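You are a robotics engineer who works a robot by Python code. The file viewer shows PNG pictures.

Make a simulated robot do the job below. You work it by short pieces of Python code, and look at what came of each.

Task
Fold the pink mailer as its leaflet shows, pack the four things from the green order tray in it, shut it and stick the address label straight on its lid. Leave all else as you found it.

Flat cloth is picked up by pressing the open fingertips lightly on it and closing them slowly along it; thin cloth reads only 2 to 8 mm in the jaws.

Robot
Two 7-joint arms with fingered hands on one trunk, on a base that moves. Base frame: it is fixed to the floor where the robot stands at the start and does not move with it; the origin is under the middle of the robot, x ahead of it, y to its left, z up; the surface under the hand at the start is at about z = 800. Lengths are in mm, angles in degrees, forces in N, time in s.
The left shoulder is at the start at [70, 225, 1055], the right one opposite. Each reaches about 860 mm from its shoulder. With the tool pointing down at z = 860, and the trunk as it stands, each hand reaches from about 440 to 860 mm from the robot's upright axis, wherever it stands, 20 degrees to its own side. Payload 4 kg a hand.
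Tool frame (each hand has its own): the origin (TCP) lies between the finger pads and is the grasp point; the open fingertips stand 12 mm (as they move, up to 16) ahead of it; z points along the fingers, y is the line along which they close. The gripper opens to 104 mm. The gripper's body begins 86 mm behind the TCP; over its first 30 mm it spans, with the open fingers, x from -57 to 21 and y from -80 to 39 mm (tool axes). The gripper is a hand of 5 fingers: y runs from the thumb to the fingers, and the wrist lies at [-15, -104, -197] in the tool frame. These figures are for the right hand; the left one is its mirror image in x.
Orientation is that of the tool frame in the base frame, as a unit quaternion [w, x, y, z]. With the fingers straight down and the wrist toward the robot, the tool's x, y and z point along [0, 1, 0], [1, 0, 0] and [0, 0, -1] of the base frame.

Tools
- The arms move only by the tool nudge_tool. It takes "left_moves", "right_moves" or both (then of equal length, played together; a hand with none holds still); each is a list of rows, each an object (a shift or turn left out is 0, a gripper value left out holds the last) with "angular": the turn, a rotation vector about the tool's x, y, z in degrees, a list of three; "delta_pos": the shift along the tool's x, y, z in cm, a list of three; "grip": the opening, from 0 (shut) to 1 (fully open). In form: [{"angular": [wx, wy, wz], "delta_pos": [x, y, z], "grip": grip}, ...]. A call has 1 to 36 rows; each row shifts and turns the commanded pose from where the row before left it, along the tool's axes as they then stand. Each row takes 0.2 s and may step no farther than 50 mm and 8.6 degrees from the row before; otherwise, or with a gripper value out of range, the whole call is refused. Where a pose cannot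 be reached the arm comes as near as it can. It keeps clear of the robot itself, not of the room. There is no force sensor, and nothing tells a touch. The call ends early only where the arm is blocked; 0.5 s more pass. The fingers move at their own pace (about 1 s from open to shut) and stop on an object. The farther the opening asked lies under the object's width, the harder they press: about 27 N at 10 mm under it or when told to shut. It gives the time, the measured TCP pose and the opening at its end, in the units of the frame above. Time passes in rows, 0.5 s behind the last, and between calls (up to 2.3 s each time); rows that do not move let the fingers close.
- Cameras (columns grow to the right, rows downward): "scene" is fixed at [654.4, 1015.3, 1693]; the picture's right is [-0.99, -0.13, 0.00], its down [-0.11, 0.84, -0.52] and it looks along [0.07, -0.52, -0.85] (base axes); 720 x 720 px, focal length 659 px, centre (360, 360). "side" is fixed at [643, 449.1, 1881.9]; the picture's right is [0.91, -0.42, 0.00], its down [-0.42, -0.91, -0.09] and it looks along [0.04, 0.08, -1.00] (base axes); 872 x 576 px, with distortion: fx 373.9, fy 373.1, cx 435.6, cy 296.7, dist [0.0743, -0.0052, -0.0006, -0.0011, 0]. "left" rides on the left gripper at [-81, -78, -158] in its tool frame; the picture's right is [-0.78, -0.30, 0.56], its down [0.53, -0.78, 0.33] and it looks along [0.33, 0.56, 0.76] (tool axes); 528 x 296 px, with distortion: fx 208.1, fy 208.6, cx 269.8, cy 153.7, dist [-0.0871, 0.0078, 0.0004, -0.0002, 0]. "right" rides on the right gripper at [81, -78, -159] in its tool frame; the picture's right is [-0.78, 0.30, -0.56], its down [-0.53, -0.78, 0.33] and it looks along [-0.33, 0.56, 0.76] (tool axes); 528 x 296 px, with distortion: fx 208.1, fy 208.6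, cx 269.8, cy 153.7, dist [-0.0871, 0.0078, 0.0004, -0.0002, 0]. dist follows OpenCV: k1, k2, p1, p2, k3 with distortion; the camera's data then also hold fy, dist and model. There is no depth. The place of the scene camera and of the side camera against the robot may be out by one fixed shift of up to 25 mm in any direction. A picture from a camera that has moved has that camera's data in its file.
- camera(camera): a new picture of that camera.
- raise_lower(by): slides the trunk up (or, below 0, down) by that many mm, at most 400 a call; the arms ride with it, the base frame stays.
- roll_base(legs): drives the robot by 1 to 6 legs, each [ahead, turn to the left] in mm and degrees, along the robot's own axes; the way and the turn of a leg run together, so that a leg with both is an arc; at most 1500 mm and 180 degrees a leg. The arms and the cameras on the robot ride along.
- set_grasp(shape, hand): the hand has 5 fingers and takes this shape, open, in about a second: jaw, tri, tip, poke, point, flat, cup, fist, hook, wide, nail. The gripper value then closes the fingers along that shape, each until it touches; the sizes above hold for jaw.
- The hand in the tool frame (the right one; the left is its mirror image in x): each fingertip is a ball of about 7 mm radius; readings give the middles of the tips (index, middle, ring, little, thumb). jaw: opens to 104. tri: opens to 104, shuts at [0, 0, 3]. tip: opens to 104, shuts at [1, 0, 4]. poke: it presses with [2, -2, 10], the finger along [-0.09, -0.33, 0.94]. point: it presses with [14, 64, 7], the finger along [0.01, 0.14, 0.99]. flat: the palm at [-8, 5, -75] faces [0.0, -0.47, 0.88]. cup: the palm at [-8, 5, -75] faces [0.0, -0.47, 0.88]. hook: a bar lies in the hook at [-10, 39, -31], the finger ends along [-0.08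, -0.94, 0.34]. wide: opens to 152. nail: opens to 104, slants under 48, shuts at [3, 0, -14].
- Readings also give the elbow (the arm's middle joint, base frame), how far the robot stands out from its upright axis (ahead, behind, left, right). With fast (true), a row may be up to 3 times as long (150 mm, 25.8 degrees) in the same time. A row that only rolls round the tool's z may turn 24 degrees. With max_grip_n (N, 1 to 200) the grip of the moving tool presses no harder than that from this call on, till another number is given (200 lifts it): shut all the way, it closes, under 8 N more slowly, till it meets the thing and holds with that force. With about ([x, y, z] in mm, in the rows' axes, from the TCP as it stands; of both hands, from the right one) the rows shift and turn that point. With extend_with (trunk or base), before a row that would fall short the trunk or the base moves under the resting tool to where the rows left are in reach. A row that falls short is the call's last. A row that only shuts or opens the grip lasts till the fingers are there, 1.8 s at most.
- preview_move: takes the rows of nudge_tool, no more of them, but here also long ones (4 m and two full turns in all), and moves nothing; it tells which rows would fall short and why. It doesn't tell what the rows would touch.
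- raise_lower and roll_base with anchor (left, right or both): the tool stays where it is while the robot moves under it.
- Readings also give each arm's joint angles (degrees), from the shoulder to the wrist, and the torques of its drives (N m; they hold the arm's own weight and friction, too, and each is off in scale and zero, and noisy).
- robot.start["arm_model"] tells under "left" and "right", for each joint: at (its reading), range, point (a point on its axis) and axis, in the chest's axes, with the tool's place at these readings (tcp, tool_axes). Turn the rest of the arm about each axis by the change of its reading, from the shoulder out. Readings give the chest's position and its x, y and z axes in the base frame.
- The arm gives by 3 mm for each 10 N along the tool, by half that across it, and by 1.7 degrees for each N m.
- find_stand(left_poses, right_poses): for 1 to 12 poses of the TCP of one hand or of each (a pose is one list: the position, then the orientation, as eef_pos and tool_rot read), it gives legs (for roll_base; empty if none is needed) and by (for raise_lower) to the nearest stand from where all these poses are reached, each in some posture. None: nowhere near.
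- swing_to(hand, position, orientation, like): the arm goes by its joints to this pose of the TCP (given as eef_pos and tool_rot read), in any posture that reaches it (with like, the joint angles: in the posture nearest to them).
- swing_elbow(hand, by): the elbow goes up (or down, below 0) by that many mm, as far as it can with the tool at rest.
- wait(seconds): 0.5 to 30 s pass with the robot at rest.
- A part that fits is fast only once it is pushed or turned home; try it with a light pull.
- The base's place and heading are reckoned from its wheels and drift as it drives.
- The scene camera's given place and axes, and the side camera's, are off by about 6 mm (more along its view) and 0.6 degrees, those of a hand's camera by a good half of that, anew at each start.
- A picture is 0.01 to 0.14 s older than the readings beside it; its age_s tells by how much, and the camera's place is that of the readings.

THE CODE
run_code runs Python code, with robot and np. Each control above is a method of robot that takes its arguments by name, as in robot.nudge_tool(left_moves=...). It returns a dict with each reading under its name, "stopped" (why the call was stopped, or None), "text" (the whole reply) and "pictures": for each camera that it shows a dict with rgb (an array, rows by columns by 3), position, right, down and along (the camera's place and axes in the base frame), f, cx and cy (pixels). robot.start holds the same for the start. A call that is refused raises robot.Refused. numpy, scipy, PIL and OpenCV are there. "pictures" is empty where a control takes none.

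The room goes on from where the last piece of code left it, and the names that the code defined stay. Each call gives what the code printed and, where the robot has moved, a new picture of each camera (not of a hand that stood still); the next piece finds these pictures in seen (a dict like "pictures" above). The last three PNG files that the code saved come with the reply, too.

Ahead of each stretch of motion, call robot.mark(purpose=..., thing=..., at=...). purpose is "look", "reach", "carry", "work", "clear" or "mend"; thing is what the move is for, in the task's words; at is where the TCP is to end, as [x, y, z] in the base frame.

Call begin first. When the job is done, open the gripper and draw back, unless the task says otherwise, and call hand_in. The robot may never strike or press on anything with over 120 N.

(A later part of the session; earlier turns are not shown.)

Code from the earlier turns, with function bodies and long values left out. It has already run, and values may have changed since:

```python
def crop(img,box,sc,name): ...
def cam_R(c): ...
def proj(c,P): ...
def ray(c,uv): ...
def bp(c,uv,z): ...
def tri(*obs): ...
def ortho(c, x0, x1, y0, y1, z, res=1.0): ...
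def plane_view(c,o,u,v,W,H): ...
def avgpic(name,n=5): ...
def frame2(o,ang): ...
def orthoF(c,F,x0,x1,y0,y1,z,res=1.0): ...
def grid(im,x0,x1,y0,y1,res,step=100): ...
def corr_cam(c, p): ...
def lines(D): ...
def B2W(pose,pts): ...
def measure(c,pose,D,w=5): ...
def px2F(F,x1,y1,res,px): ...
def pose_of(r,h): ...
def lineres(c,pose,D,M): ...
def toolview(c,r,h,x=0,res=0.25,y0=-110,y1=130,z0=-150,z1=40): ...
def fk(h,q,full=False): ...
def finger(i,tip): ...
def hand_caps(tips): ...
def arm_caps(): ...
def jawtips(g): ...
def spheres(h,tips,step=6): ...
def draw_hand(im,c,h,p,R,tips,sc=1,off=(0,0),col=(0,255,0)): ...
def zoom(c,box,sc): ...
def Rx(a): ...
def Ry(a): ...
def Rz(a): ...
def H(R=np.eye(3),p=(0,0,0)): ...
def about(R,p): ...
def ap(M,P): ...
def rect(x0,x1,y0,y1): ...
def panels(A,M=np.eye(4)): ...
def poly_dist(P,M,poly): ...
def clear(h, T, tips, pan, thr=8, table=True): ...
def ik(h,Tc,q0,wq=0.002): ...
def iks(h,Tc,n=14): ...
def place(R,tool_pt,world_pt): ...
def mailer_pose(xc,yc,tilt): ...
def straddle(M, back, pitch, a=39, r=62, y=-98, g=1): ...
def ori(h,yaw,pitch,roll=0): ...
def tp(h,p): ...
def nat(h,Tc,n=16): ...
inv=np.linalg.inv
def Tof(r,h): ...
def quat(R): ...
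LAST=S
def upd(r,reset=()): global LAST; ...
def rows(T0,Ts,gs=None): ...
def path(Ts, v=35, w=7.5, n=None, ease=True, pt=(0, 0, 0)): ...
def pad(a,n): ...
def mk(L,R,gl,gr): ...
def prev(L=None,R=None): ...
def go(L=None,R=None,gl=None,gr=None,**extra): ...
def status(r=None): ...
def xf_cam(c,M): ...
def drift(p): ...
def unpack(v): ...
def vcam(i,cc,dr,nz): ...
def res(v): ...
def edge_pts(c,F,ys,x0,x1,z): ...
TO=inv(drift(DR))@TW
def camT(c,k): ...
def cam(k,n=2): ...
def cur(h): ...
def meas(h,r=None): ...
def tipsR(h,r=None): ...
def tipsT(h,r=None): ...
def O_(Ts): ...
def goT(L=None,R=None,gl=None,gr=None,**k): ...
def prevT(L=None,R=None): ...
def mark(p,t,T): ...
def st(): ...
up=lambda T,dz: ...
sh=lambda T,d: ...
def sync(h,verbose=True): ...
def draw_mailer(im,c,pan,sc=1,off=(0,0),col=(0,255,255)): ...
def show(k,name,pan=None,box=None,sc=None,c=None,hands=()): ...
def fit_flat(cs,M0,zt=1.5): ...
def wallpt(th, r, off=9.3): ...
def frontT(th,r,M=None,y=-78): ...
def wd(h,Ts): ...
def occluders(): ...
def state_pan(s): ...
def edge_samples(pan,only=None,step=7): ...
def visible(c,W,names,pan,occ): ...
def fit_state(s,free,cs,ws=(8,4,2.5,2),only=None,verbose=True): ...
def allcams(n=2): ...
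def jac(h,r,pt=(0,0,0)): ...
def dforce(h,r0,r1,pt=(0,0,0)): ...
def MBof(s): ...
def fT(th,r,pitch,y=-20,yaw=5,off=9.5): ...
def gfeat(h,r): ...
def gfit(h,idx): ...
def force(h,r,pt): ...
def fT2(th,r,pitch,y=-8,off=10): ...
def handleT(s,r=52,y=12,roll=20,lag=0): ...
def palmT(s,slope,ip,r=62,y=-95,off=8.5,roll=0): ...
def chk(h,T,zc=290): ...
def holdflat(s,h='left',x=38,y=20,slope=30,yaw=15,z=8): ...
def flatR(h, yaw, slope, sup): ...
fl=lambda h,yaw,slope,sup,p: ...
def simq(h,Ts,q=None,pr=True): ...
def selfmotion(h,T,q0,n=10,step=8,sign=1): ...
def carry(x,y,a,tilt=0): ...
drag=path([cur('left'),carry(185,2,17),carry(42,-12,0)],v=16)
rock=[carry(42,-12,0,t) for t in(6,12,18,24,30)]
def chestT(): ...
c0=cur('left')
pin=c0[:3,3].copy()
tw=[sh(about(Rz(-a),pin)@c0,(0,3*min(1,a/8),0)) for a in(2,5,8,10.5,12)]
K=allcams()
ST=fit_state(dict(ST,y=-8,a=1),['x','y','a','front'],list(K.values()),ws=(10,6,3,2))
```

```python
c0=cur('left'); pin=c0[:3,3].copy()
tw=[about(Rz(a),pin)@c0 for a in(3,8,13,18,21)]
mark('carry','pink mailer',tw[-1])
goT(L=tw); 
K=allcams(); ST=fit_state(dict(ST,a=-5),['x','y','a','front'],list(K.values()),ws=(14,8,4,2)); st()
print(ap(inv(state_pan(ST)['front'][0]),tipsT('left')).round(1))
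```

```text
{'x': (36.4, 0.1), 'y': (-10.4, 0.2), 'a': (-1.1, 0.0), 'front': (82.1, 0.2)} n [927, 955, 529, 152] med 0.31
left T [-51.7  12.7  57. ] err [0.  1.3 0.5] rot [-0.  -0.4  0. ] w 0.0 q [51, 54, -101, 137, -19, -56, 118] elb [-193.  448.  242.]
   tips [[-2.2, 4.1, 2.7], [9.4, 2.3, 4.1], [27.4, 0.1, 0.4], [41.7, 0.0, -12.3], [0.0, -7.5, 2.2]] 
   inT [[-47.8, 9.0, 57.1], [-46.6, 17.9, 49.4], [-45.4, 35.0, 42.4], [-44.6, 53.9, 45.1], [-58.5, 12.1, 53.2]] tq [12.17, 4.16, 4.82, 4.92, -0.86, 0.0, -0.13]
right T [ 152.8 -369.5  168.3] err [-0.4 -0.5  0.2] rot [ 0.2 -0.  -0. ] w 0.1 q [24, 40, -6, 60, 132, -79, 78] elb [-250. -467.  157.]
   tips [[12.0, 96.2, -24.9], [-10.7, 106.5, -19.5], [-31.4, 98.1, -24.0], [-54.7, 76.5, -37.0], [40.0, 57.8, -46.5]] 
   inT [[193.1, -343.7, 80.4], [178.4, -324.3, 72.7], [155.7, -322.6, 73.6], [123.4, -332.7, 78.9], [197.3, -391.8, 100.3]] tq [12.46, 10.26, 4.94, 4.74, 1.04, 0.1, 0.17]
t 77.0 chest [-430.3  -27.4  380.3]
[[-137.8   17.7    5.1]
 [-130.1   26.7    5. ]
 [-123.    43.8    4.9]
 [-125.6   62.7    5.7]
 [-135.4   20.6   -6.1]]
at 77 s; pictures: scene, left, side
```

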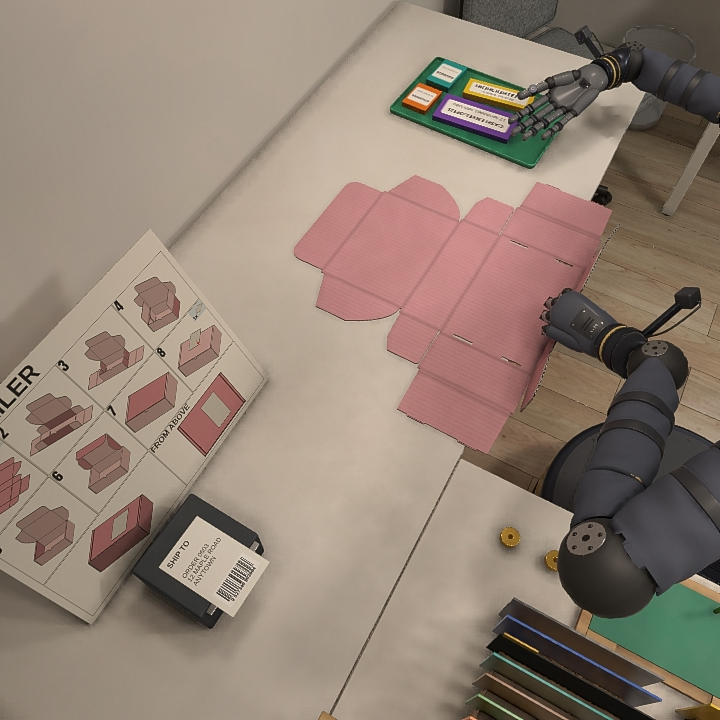

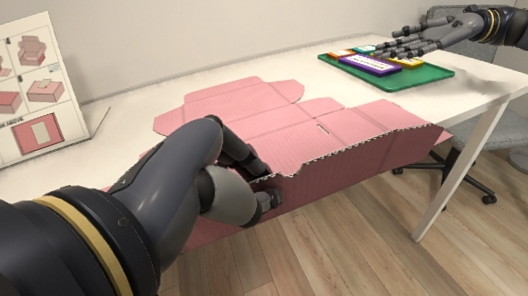

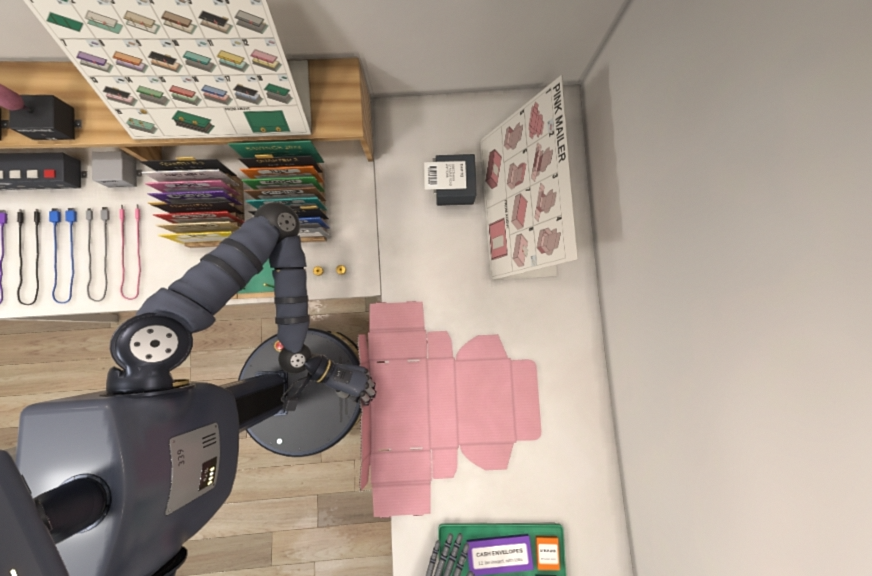

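```python
Tflat=cur('left')
rock=[about(Ry(-t),(0,0,0))@Tflat for t in(2,6,11,16,21,26,29,31)]
prevT(L=rock); simq('left',rock)
mark('work','pink mailer',rock[-1])
goT(L=rock); st()
K=allcams(); ST=fit_state(dict(ST,tilt=29,back=-14,lid=-8),['x','y','a','tilt','front','back','lid','tuck','outL','outR'],list(K.values()),ws=(20,12,6,3,2))
show('scene','a.png',state_pan(ST),c=K['scene'],box=(270,110,660,480));show('right','b.png',state_pan(ST),c=K['right']);
```

```text
8 rows: every row is in reach
left fingertips at the last pose, as now bent (base frame): [[369.0, 381.0, 824.0], [378.0, 387.0, 818.0], [387.0, 402.0, 812.0], [394.0, 419.0, 814.0], [363.0, 387.0, 814.0]]
   ([49, 53, -101, 137, -23, -57, 119], [-195, 447, 239], 0)
   ([46, 53, -102, 136, -31, -58, 120], [-202, 446, 229], 0)
   ([42, 53, -102, 135, -41, -59, 121], [-211, 445, 218], 0)
   ([39, 52, -103, 133, -50, -60, 123], [-219, 442, 208], 0)
   ([36, 51, -104, 130, -59, -61, 125], [-226, 439, 198], 0)
   ([34, 50, -105, 127, -68, -63, 128], [-231, 435, 189], 0)
   ([33, 49, -105, 124, -72, -64, 129], [-233, 432, 184], 0)
   ([32, 49, -106, 123, -75, -65, 130], [-235, 430, 181], 0)
   ([32, 49, -106, 123, -75, -65, 130], [-235, 430, 181], 0)
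left T [-75.1  12.2  21.5] err [-1.7  0.8 -0.3] rot [-0.2  0.  -0.2] w 0.0 q [32, 49, -105, 123, -76, -65, 130] elb [-237.  430.  179.]
   tips [[-8.2, 4.2, 2.0], [12.1, 1.1, 3.8], [28.1, -4.8, -1.3], [41.7, 0.0, -12.3], [-1.4, -8.2, 3.2]] 
   inT [[-74.9, 4.0, 26.1], [-66.6, 19.9, 15.9], [-66.2, 36.4, 9.3], [-62.8, 53.4, 14.7], [-79.6, 10.0, 14.1]] tq [10.55, 4.98, 4.14, 5.58, -1.04, -0.29, -0.28]
right T [ 152.2 -369.3  168.4] err [-1.  -0.3  0.3] rot [ 0.2 -0.1  0. ] w 0.1 q [23, 40, -6, 60, 132, -79, 78] elb [-251. -466.  155.]
   tips [[12.0, 96.2, -24.9], [-10.7, 106.5, -19.5], [-31.4, 98.1, -24.0], [-54.7, 76.5, -37.0], [40.0, 57.8, -46.5]] 
   inT [[192.6, -343.5, 80.6], [178.0, -324.1, 72.9], [155.2, -322.4, 73.7], [122.9, -332.6, 78.9], [196.8, -391.6, 100.5]] tq [12.58, 10.06, 4.94, 4.77, 1.04, 0.11, 0.19]
t 79.3 chest [-430.7  -27.1  380.2]
{'x': (33.7, 0.1), 'y': (-1.6, 0.2), 'a': (5.8, 0.0), 'tilt': (29.9, 0.1), 'front': (84.3, 0.2), 'back': (-0.8, 0.4), 'lid': (-2.0, 0.5), 'tuck': (-0.7, 0.7), 'outL': (0.4, 0.2), 'outR': (0.2, 0.1)} n [969, 974, 497, 216] med 0.33
at 80 s; pictures: scene, left, side, a.png, b.png
```

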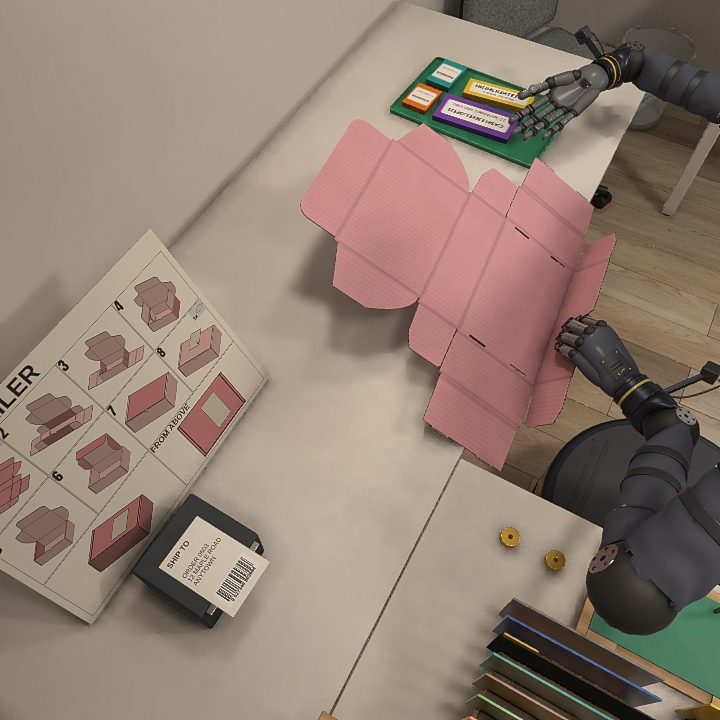

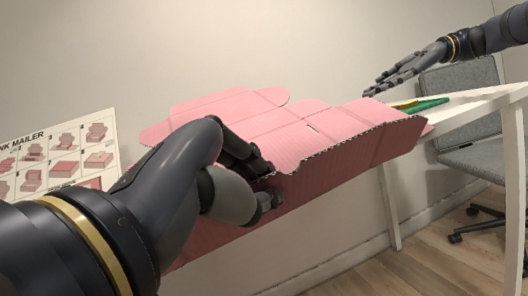

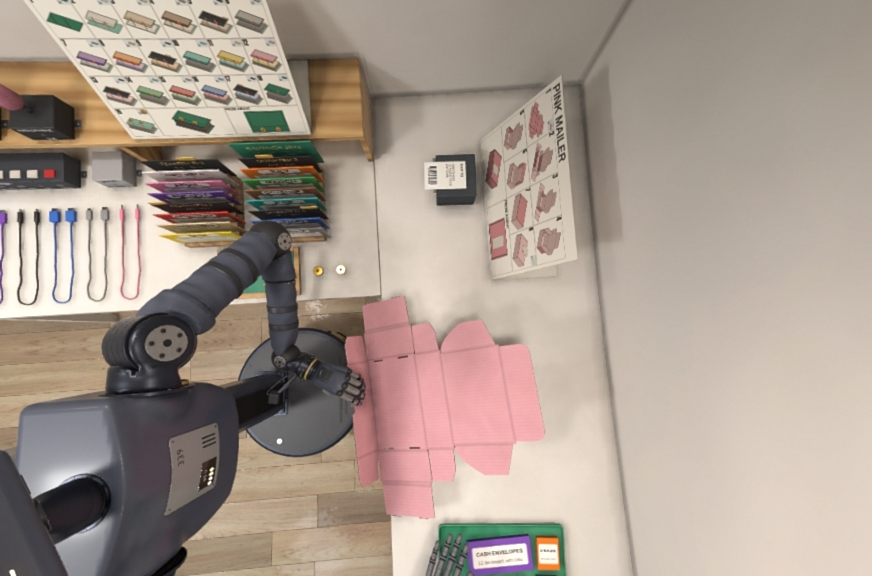

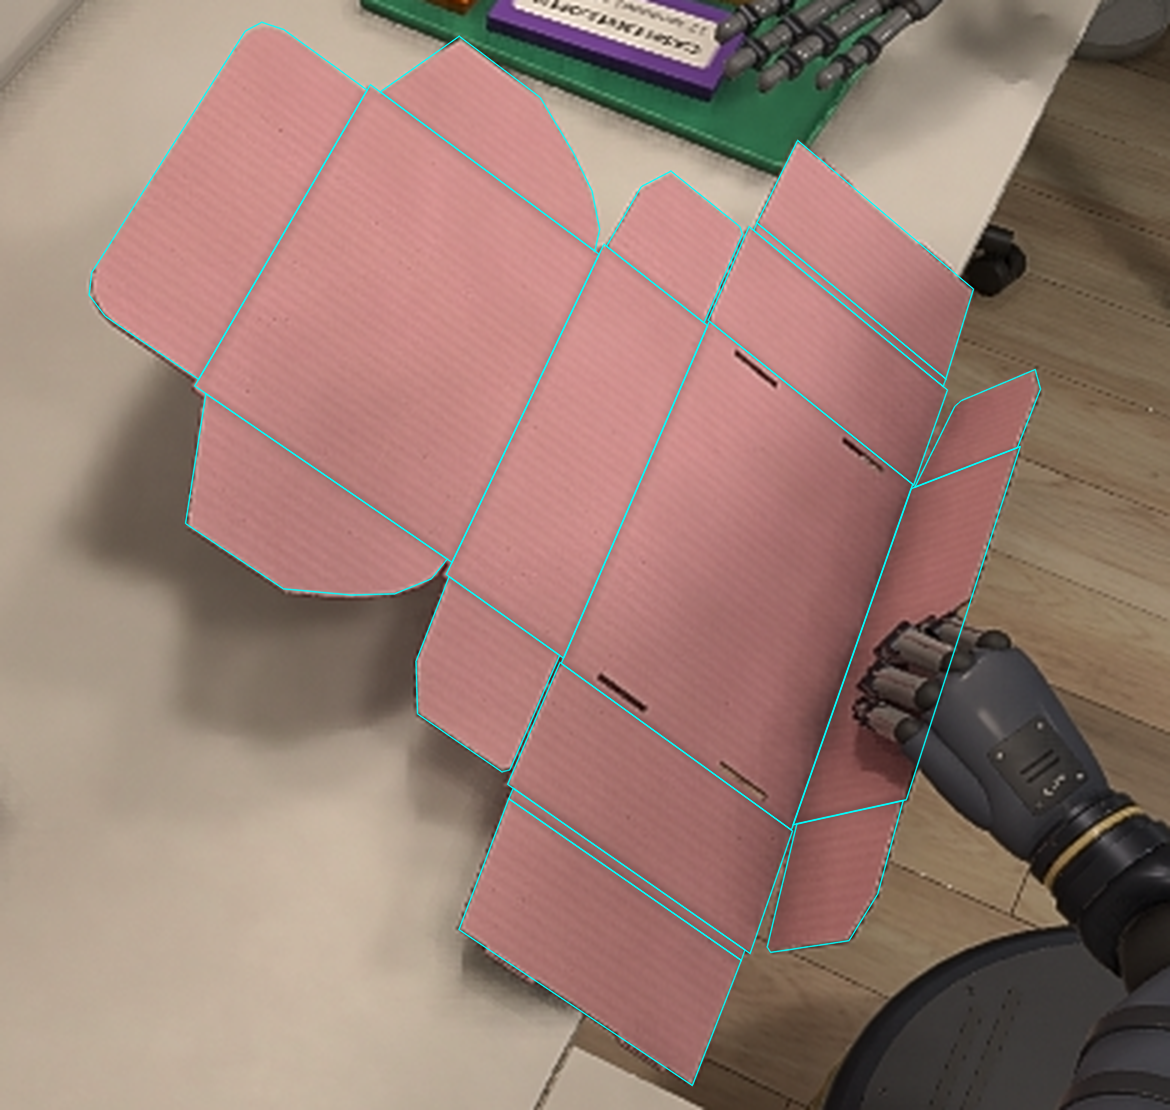

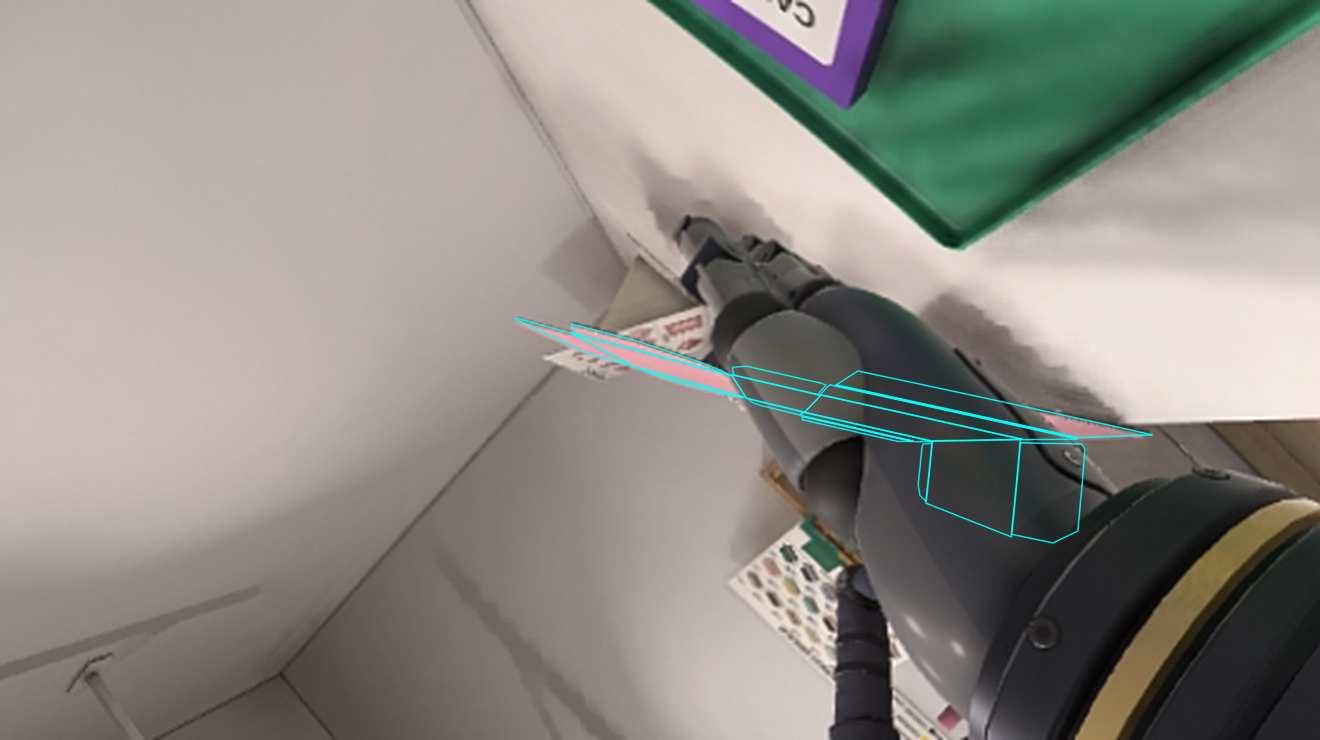

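```python
FLAT=np.array([[11.5,95.5,-24],[-10.8,106.5,-19.8],[-32,98,-24.2],[-54.7,76.5,-37],[40,57.8,-46.5]])
TRAY=dict(tray=(H(p=(0,0,14)),rect(122,462,-556,-328)),purple=(H(p=(0,0,24)),rect(196,372,-455,-360)))
S10=dict(ST,tilt=11,back=0,lid=0)
Tin=palmT(S10,9,-6,r=54,y=-92,off=14.5)
print('Tin',ap(Tin,FLAT).round(),clear('right',Tin,FLAT,{**state_pan(ST),**TRAY},12)); print('lowered',clear('right',Tin,FLAT,{**state_pan(S10),**TRAY},4))
mid=fl('right',72,9,171,(181,-215,42))
PR=path([cur('right'),mid,Tin],v=24,pt=FLAT[1])
for T in PR: print(clear('right',T,FLAT,{**state_pan(ST),**TRAY},10),end='|')
print(wd('right',PR)); prevT(R=PR); simq('right',PR)
```

```text
Tin [[ 198.  -90.   31.]
 [ 177.  -79.   21.]
 [ 156.  -88.   20.]
 [ 131. -111.   25.]
 [ 223. -131.   52.]] beR/palm:8.6 outR/palm:9.8 brR/palm:10.4 inR/palm:7.4 inR/wrist:-0.4
lowered base/L2:1.7 base/L3:-1.4 back/I2:-4.2 back/I3:-4.2 back/L2:2.3 back/L3:-6.4 back/M2:-1.4 back/M3:1.5 back/R2:-2.1 back/R3:-0.7 lid/I2:0.2 lid/I3:-0.5 beR/I1:-9.9 beR/I2:-9.9 beR/I3:-3.7 beR/L1:-1.4 beR/L2:-6.1 beR/L3:-7.6 beR/M1:-10.7 beR/M2:-4.8 beR/R1:-10.0 beR/R2:-6.1 beR/R3:1.5 beR/palm:-10.6 dustR/I2:1.4 dustR/I3:1.4 dustR/T3:-0.7 outR/L1:1.0 outR/L2:-2.1 outR/L3:-2.3
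||inR/L2:7.4 inR/L3:3.6|inR/L1:3.2 inR/L2:-1.0 inR/L3:1.6|inR/L1:-4.2 inR/L2:-1.3 inR/L3:6.7|inR/L1:-7.2 inR/L2:3.8 inR/palm:-2.4|inR/L1:-4.2 inR/L2:8.8 inR/palm:-12.3|inR/L1:1.4 inR/palm:-12.5|inR/L1:6.8 inR/palm:-9.2|brR/palm:8.9 inR/palm:-3.2 inR/wrist:9.0|beR/palm:9.2 outR/palm:9.4 brR/palm:9.3 inR/palm:4.4 inR/wrist:0.1|beR/palm:8.6 outR/palm:9.8 inR/palm:7.4 inR/wrist:-0.4|[571, 571, 572, 573, 574, 578, 583, 589, 595, 602, 608, 611]
12 rows: every row is in reach
right fingertips at the last pose, as now bent (base frame): [[585.0, 193.0, 831.0], [568.0, 210.0, 822.0], [545.0, 210.0, 821.0], [514.0, 196.0, 826.0], [592.0, 144.0, 852.0]]
   ([24, 40, -7, 61, 131, -79, 78], [-245, -464, 154], 0)
   ([26, 36, -11, 60, 129, -79, 77], [-231, -447, 148], 0)
   ([28, 33, -14, 59, 127, -80, 76], [-216, -430, 143], 0)
   ([32, 28, -18, 55, 125, -82, 74], [-195, -408, 142], 0)
   ([36, 24, -21, 49, 123, -85, 71], [-170, -382, 146], 0)
   ([41, 18, -25, 42, 121, -88, 68], [-144, -353, 154], 0)
   ([42, 17, -25, 40, 121, -89, 67], [-139, -346, 157], 0)
at 80 s; pictures: scene, side
```

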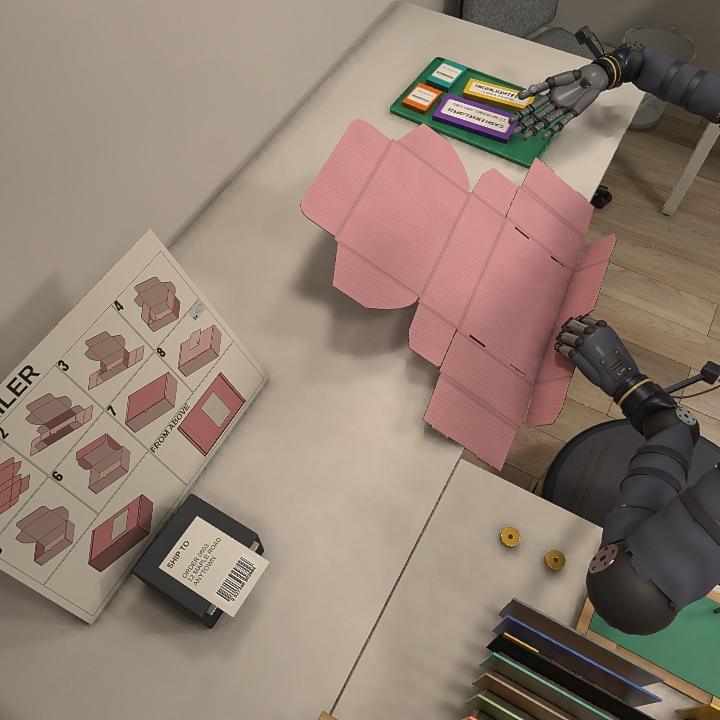

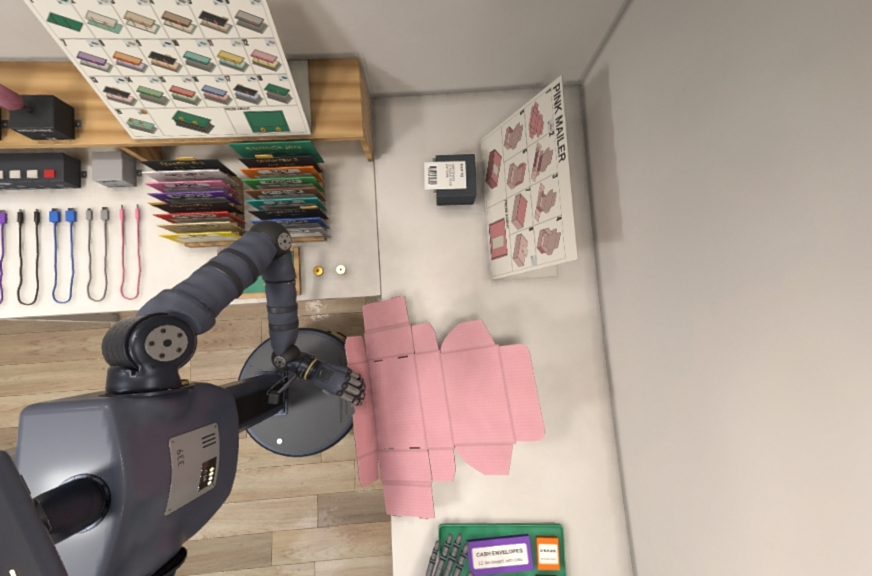

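```python
Tin=palmT(S10,9,-3,r=59,y=-92,off=14.5)
PR=path([cur('right'),fl('right',66,8,171,(222,-275,58)),fl('right',78,9,170,(212,-185,32)),Tin],v=24,pt=FLAT[1])
cl=[clear('right',T,FLAT,{**state_pan(ST),**TRAY},6) for T in PR]; print(cl,wd('right',PR))
prevT(R=PR)
ok=not any('-' in c for c in cl)
if ok:
    mark('reach','back wall of the mailer',Tin); goT(R=PR); st()
    K=allcams(); ST=fit_state(ST,['x','y','a','tilt','front','back','lid'],list(K.values()),ws=(8,4,2))
```

```text
['', '', '', '', '', '', '', '', '', '', '', '', ''] [578, 592, 601, 605, 609, 613, 617, 620, 622, 624, 625, 625, 625]
13 rows: every row is in reach
right fingertips at the last pose, as now bent (base frame): [[590.0, 192.0, 832.0], [573.0, 209.0, 822.0], [550.0, 207.0, 822.0], [519.0, 192.0, 827.0], [600.0, 145.0, 854.0]]
left T [-75.4  10.7  21.7] err [-1.9 -0.7 -0.1] rot [-0.2  0.1 -0.4] w 0.0 q [32, 49, -105, 123, -76, -65, 130] elb [-235.  427.  180.]
   tips [[-4.7, 4.5, 3.1], [11.5, 2.6, 4.5], [27.4, -0.7, -4.5], [41.7, 0.0, -12.3], [0.0, -7.5, 1.7]] 
   inT [[-72.7, 4.7, 24.7], [-65.7, 17.3, 17.0], [-65.7, 35.8, 14.6], [-63.0, 51.8, 14.9], [-79.6, 10.4, 15.3]] tq [9.62, 6.15, 4.17, 4.83, -0.75, -0.63, -0.32]
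right T [ 176.3 -129.1  117.5] err [-0.3 -1.  -1. ] rot [0.1 0.2 0.2] w 0.1 q [48, 14, -23, 29, 116, -95, 64] elb [-113. -329.  180.]
   tips [[12.0, 96.2, -24.9], [-10.7, 106.5, -19.5], [-31.4, 98.1, -24.0], [-54.7, 76.5, -37.0], [40.0, 57.8, -46.5]] 
   inT [[203.1, -88.8, 29.9], [181.2, -79.4, 20.8], [160.6, -89.2, 20.8], [137.2, -113.9, 25.5], [229.4, -128.0, 52.1]] tq [18.72, 1.22, 2.45, 4.93, 0.96, -0.2, 0.13]
t 82.7 chest [-430.7  -27.2  380.3]
{'x': (36.1, 0.1), 'y': (-1.4, 0.1), 'a': (5.6, 0.0), 'tilt': (29.0, 0.1), 'front': (80.8, 0.2), 'back': (-0.6, 0.3), 'lid': (-1.8, 0.3)} n [968, 974, 486, 426] med 0.3
at 83 s; pictures: scene, right, side
```

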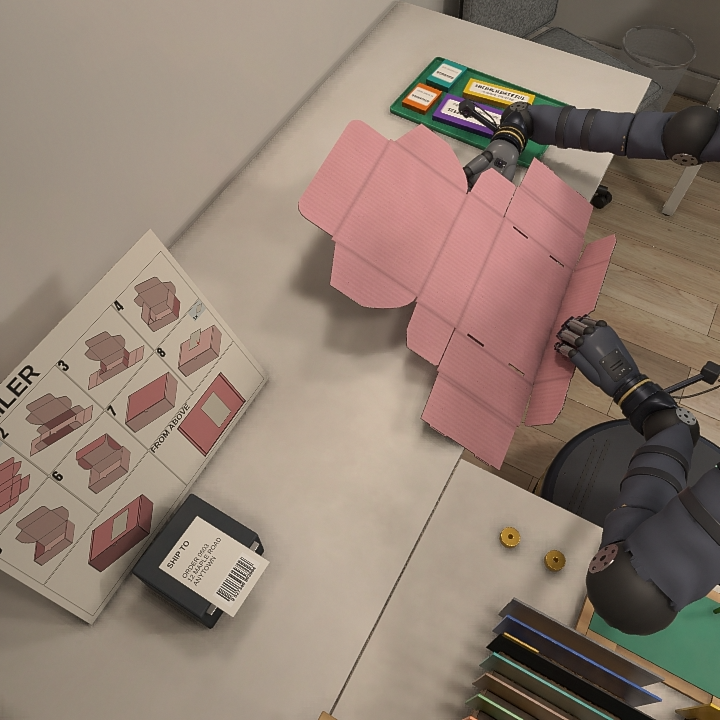

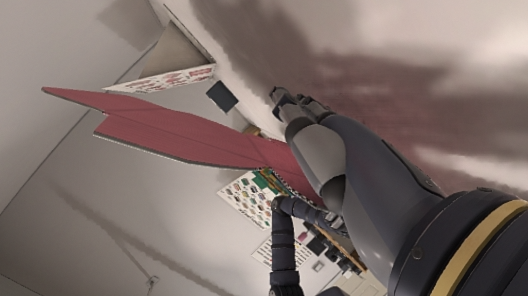

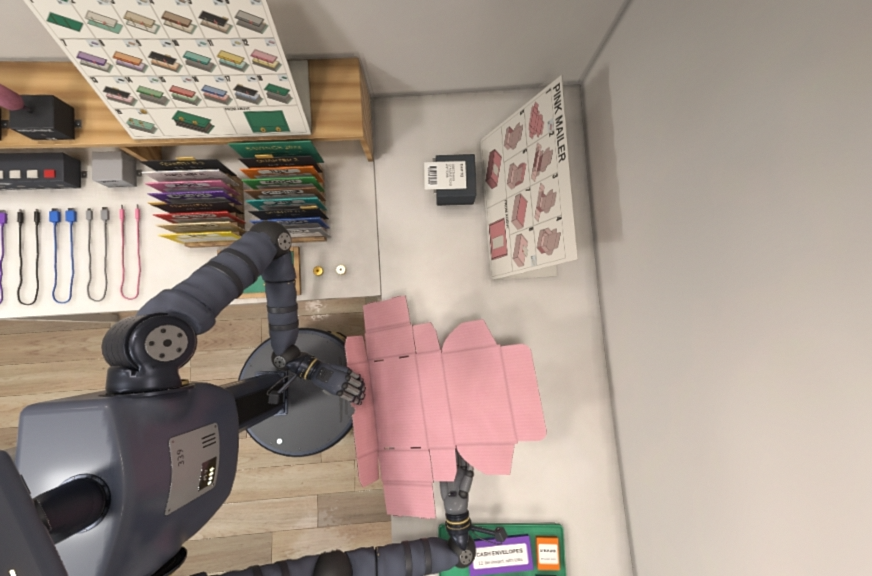

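```python
un=[about(Ry(-t),(0,0,0))@about(Rz(-a),Tflat[:3,3])@Tflat for t,a in[(29,1),(25,3),(20,5),(16,6),(13,6),(12,6)]]
mark('work','pink mailer',un[-1])
goT(L=un)
K=allcams(); ST=fit_state(dict(ST,tilt=13,a=3),['x','y','z','a','tilt','roll','front','back','lid','beR'],list(K.values()),ws=(16,10,5,2)); st()
show('scene','a.png',state_pan(ST),c=K['scene'],box=(270,110,660,480));
```

```text
{'x': (41.0, 0.1), 'y': (-2.7, 0.2), 'z': (3.2, 0.2), 'a': (5.2, 0.0), 'tilt': (16.2, 0.1), 'roll': (-0.6, 0.0), 'front': (83.2, 0.2), 'back': (-1.8, 0.4), 'lid': (-2.3, 0.4), 'beR': (6.8, 0.5)} n [949, 956, 506, 358] med 0.33
left T [-62.9  12.4  43.5] err [-0.6  1.  -1. ] rot [-0.1 -0.2  0.3] w 0.0 q [45, 55, -104, 134, -42, -51, 121] elb [-213.  455.  233.]
   tips [[-6.2, 5.7, 4.0], [11.7, 3.1, 4.3], [25.9, -2.1, -5.4], [41.7, 0.0, -12.3], [0.0, -7.5, 1.7]] 
   inT [[-59.3, 4.1, 45.9], [-54.3, 18.6, 36.4], [-55.8, 36.5, 35.0], [-49.6, 52.7, 34.2], [-69.0, 12.7, 38.7]] tq [12.29, 3.71, 5.62, 5.77, -1.32, 0.07, -0.3]
right T [ 177.6 -128.4  117.4] err [ 1.  -0.2 -1.1] rot [-0.1  0.2  0.2] w 0.1 q [48, 14, -23, 28, 116, -96, 63] elb [-113. -327.  182.]
   tips [[12.0, 96.2, -24.9], [-10.7, 106.5, -19.5], [-31.4, 98.1, -24.0], [-54.7, 76.5, -37.0], [41.6, 55.7, -47.6]] 
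   inT [[204.5, -88.5, 29.6], [182.6, -79.1, 20.5], [162.0, -88.9, 20.5], [138.7, -113.6, 25.3], [232.3, -129.7, 53.3]] tq [17.99, 1.61, 2.67, 5.49, 1.1, -0.22, 0.2]
t 84.4 chest [-430.1  -27.   380.4]
at 85 s; pictures: scene, left, side, a.png
```

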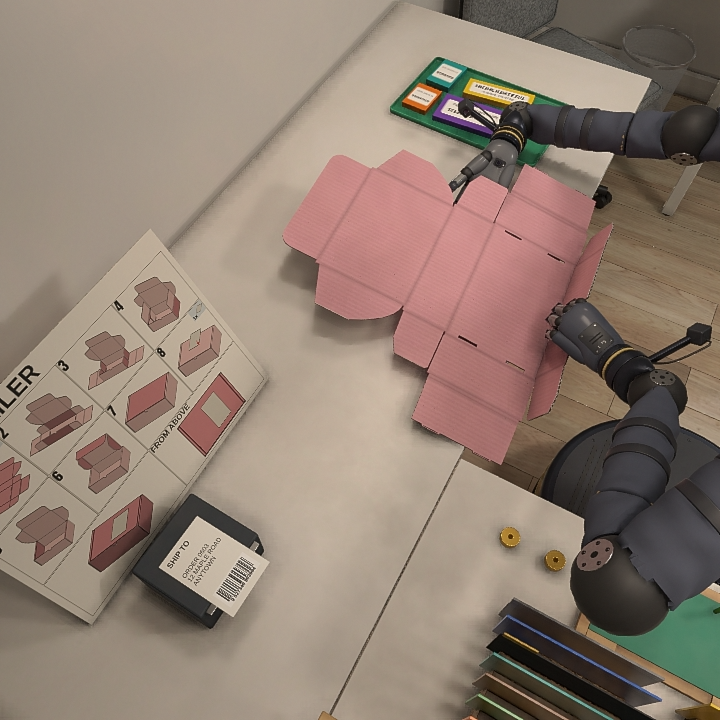

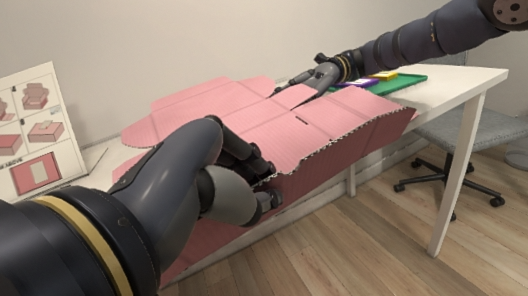

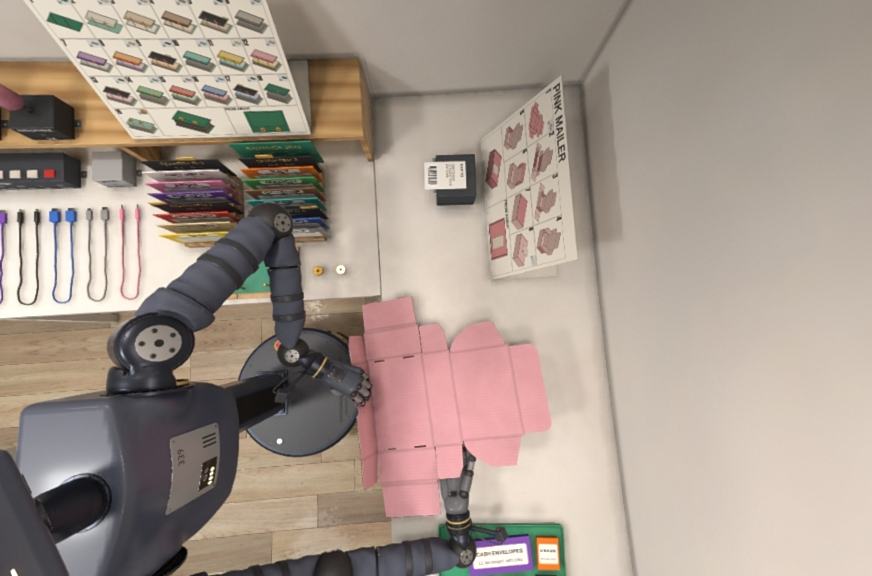

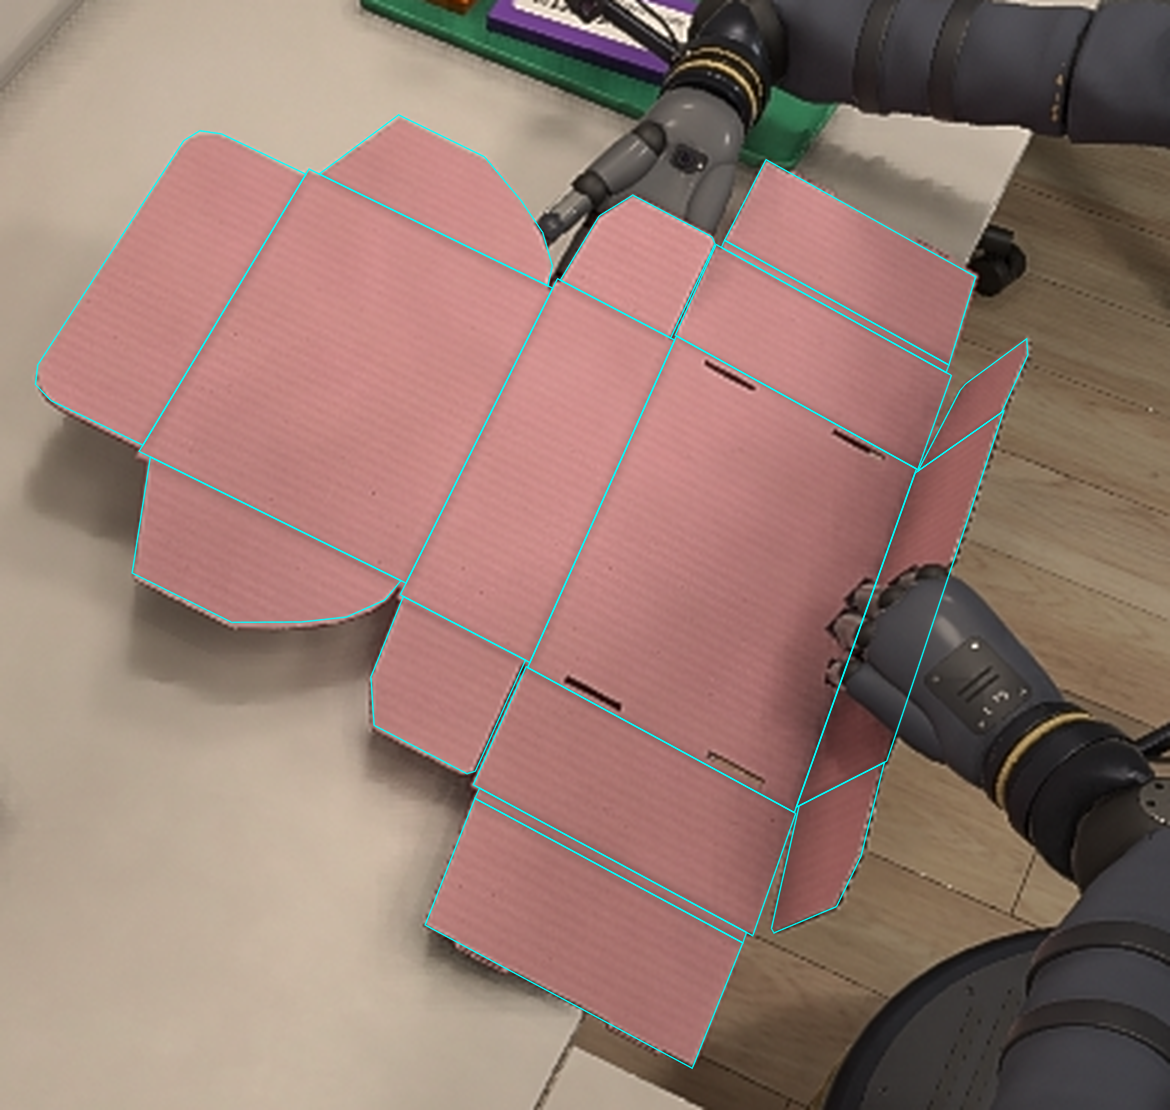

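```python
mark('clear','front wall of the mailer',cur('left'))
goT(L=[cur('left')],gl=0.45)
K=allcams(); ST=fit_state(ST,['x','y','z','a','tilt','roll','front','back','lid','beR'],list(K.values()),ws=(16,10,5,2)); st()
show('scene','a.png',state_pan(ST),c=K['scene'],box=(270,110,660,480));
```

```text
{'x': (39.9, 0.1), 'y': (-2.2, 0.2), 'z': (12.3, 0.2), 'a': (5.2, 0.0), 'tilt': (11.2, 0.1), 'roll': (-4.2, 0.0), 'front': (74.9, 0.2), 'back': (-0.9, 0.4), 'lid': (-3.0, 0.4), 'beR': (0.9, 0.5)} n [937, 944, 469, 317] med 0.34
left T [-62.7  11.9  43.5] err [-0.3  0.5 -1. ] rot [-0.  -0.3 -0.1] w 46.8 q [45, 55, -104, 134, -42, -51, 121] elb [-212.  450.  230.]
   tips [[-6.6, 29.9, 3.9], [11.5, 31.5, 4.1], [27.0, 31.0, -0.3], [43.1, 32.2, -11.8], [0.0, -31.6, 3.3]] 
   inT [[-38.4, -1.2, 57.3], [-29.5, 12.8, 49.8], [-24.8, 27.7, 46.0], [-20.4, 46.9, 48.2], [-89.1, 16.0, 26.3]] tq [11.14, 4.68, 5.0, 5.96, -1.27, 0.05, -0.16]
right T [ 177.6 -128.4  117.1] err [ 1.  -0.2 -1.4] rot [0.  0.2 0.3] w 0.1 q [48, 14, -23, 28, 116, -95, 63] elb [-114. -329.  181.]
   tips [[12.0, 96.2, -24.9], [-10.7, 106.5, -19.5], [-31.4, 98.1, -24.0], [-54.7, 76.5, -37.0], [41.2, 56.7, -48.1]] 
   inT [[204.4, -88.2, 29.4], [182.5, -78.8, 20.4], [161.9, -88.7, 20.3], [138.6, -113.4, 25.1], [232.2, -129.2, 51.9]] tq [18.6, 1.79, 2.8, 5.01, 1.13, -0.19, 0.14]
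t 86.2 chest [-430.1  -27.1  380.4]
at 86 s; pictures: scene, left, side, a.png
```

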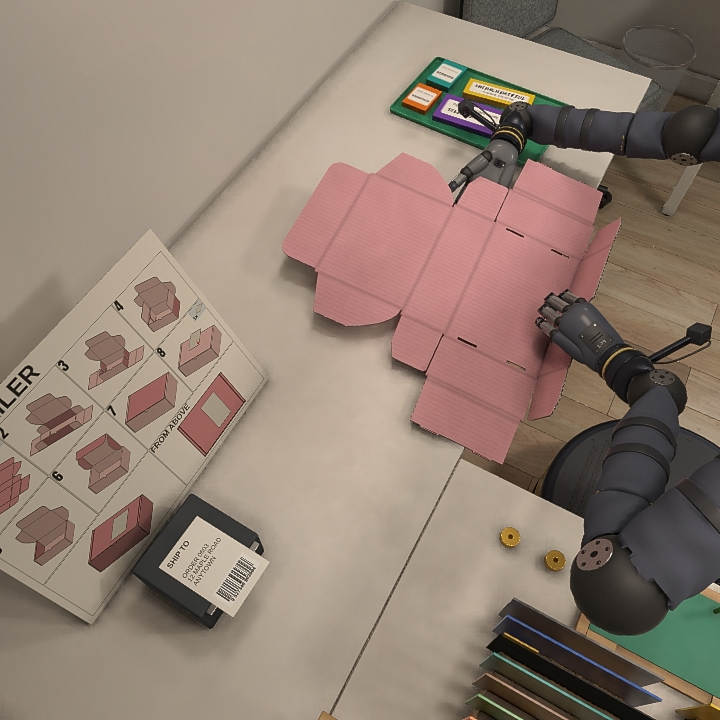

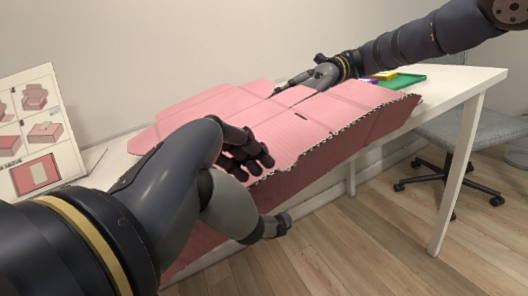

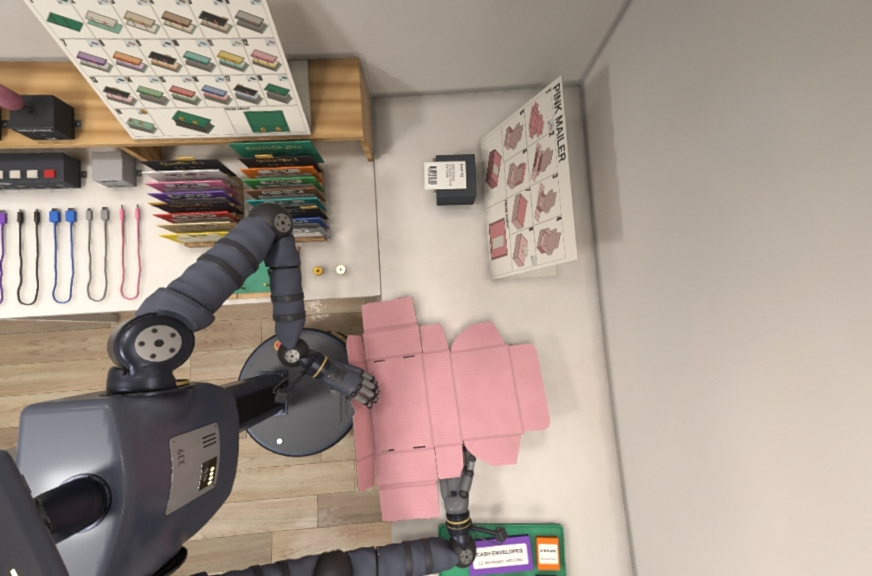

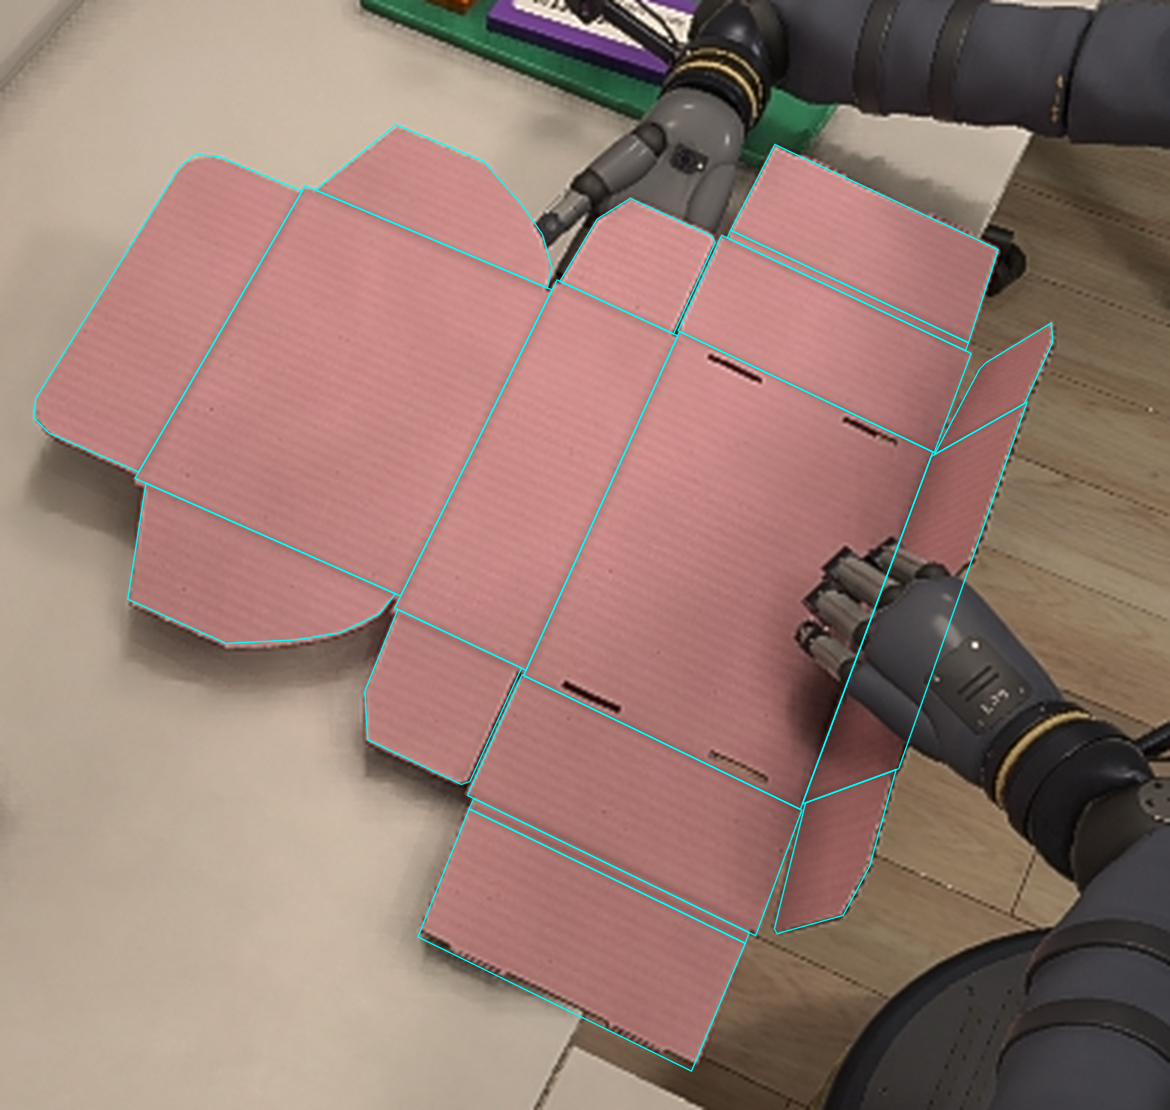

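```python
SF=dict(x=40,y=-2,a=5.2,front=75,feR=-7,feL=-7)
Thold=holdflat(SF,x=38,y=-10,slope=36,yaw=15,z=8)
Mw=state_pan(ST)['front'][0]; upw=-Mw[:3,0]; c0=cur('left')
Tup=up(Thold,135)
PL=path([c0,sh(c0,upw*42+[8,0,8]),Tup],v=25,w=6)
J45=jawtips(0.45); print([clear('left',T,J45,state_pan(ST),5) for T in PL],wd('left',PL),Tup[:3,3])
prevT(L=PL+[Thold])
```

```text
['', '', '', '', '', '', '', '', '', ''] [276, 253, 239, 228, 222, 223, 232, 248, 270, 281] [-24.87421763  -1.57573555 111.26850112]
11 rows: left hand would fall short: row 4, 5, 6, 7, 8, 9, 10 (row 4: joint 4 at its end (1 is at the shoulder); short by 6.0 mm and 5.0 degrees; another posture of the arm reaches the last pose; with extend_with the robot looks for a place from which the rows are in reach)
left fingertips at the last pose, as now bent (base frame): [[430.0, 335.0, 775.0], [440.0, 349.0, 775.0], [448.0, 363.0, 779.0], [456.0, 377.0, 791.0], [381.0, 372.0, 769.0]]
at 86 s; pictures: scene, side
```

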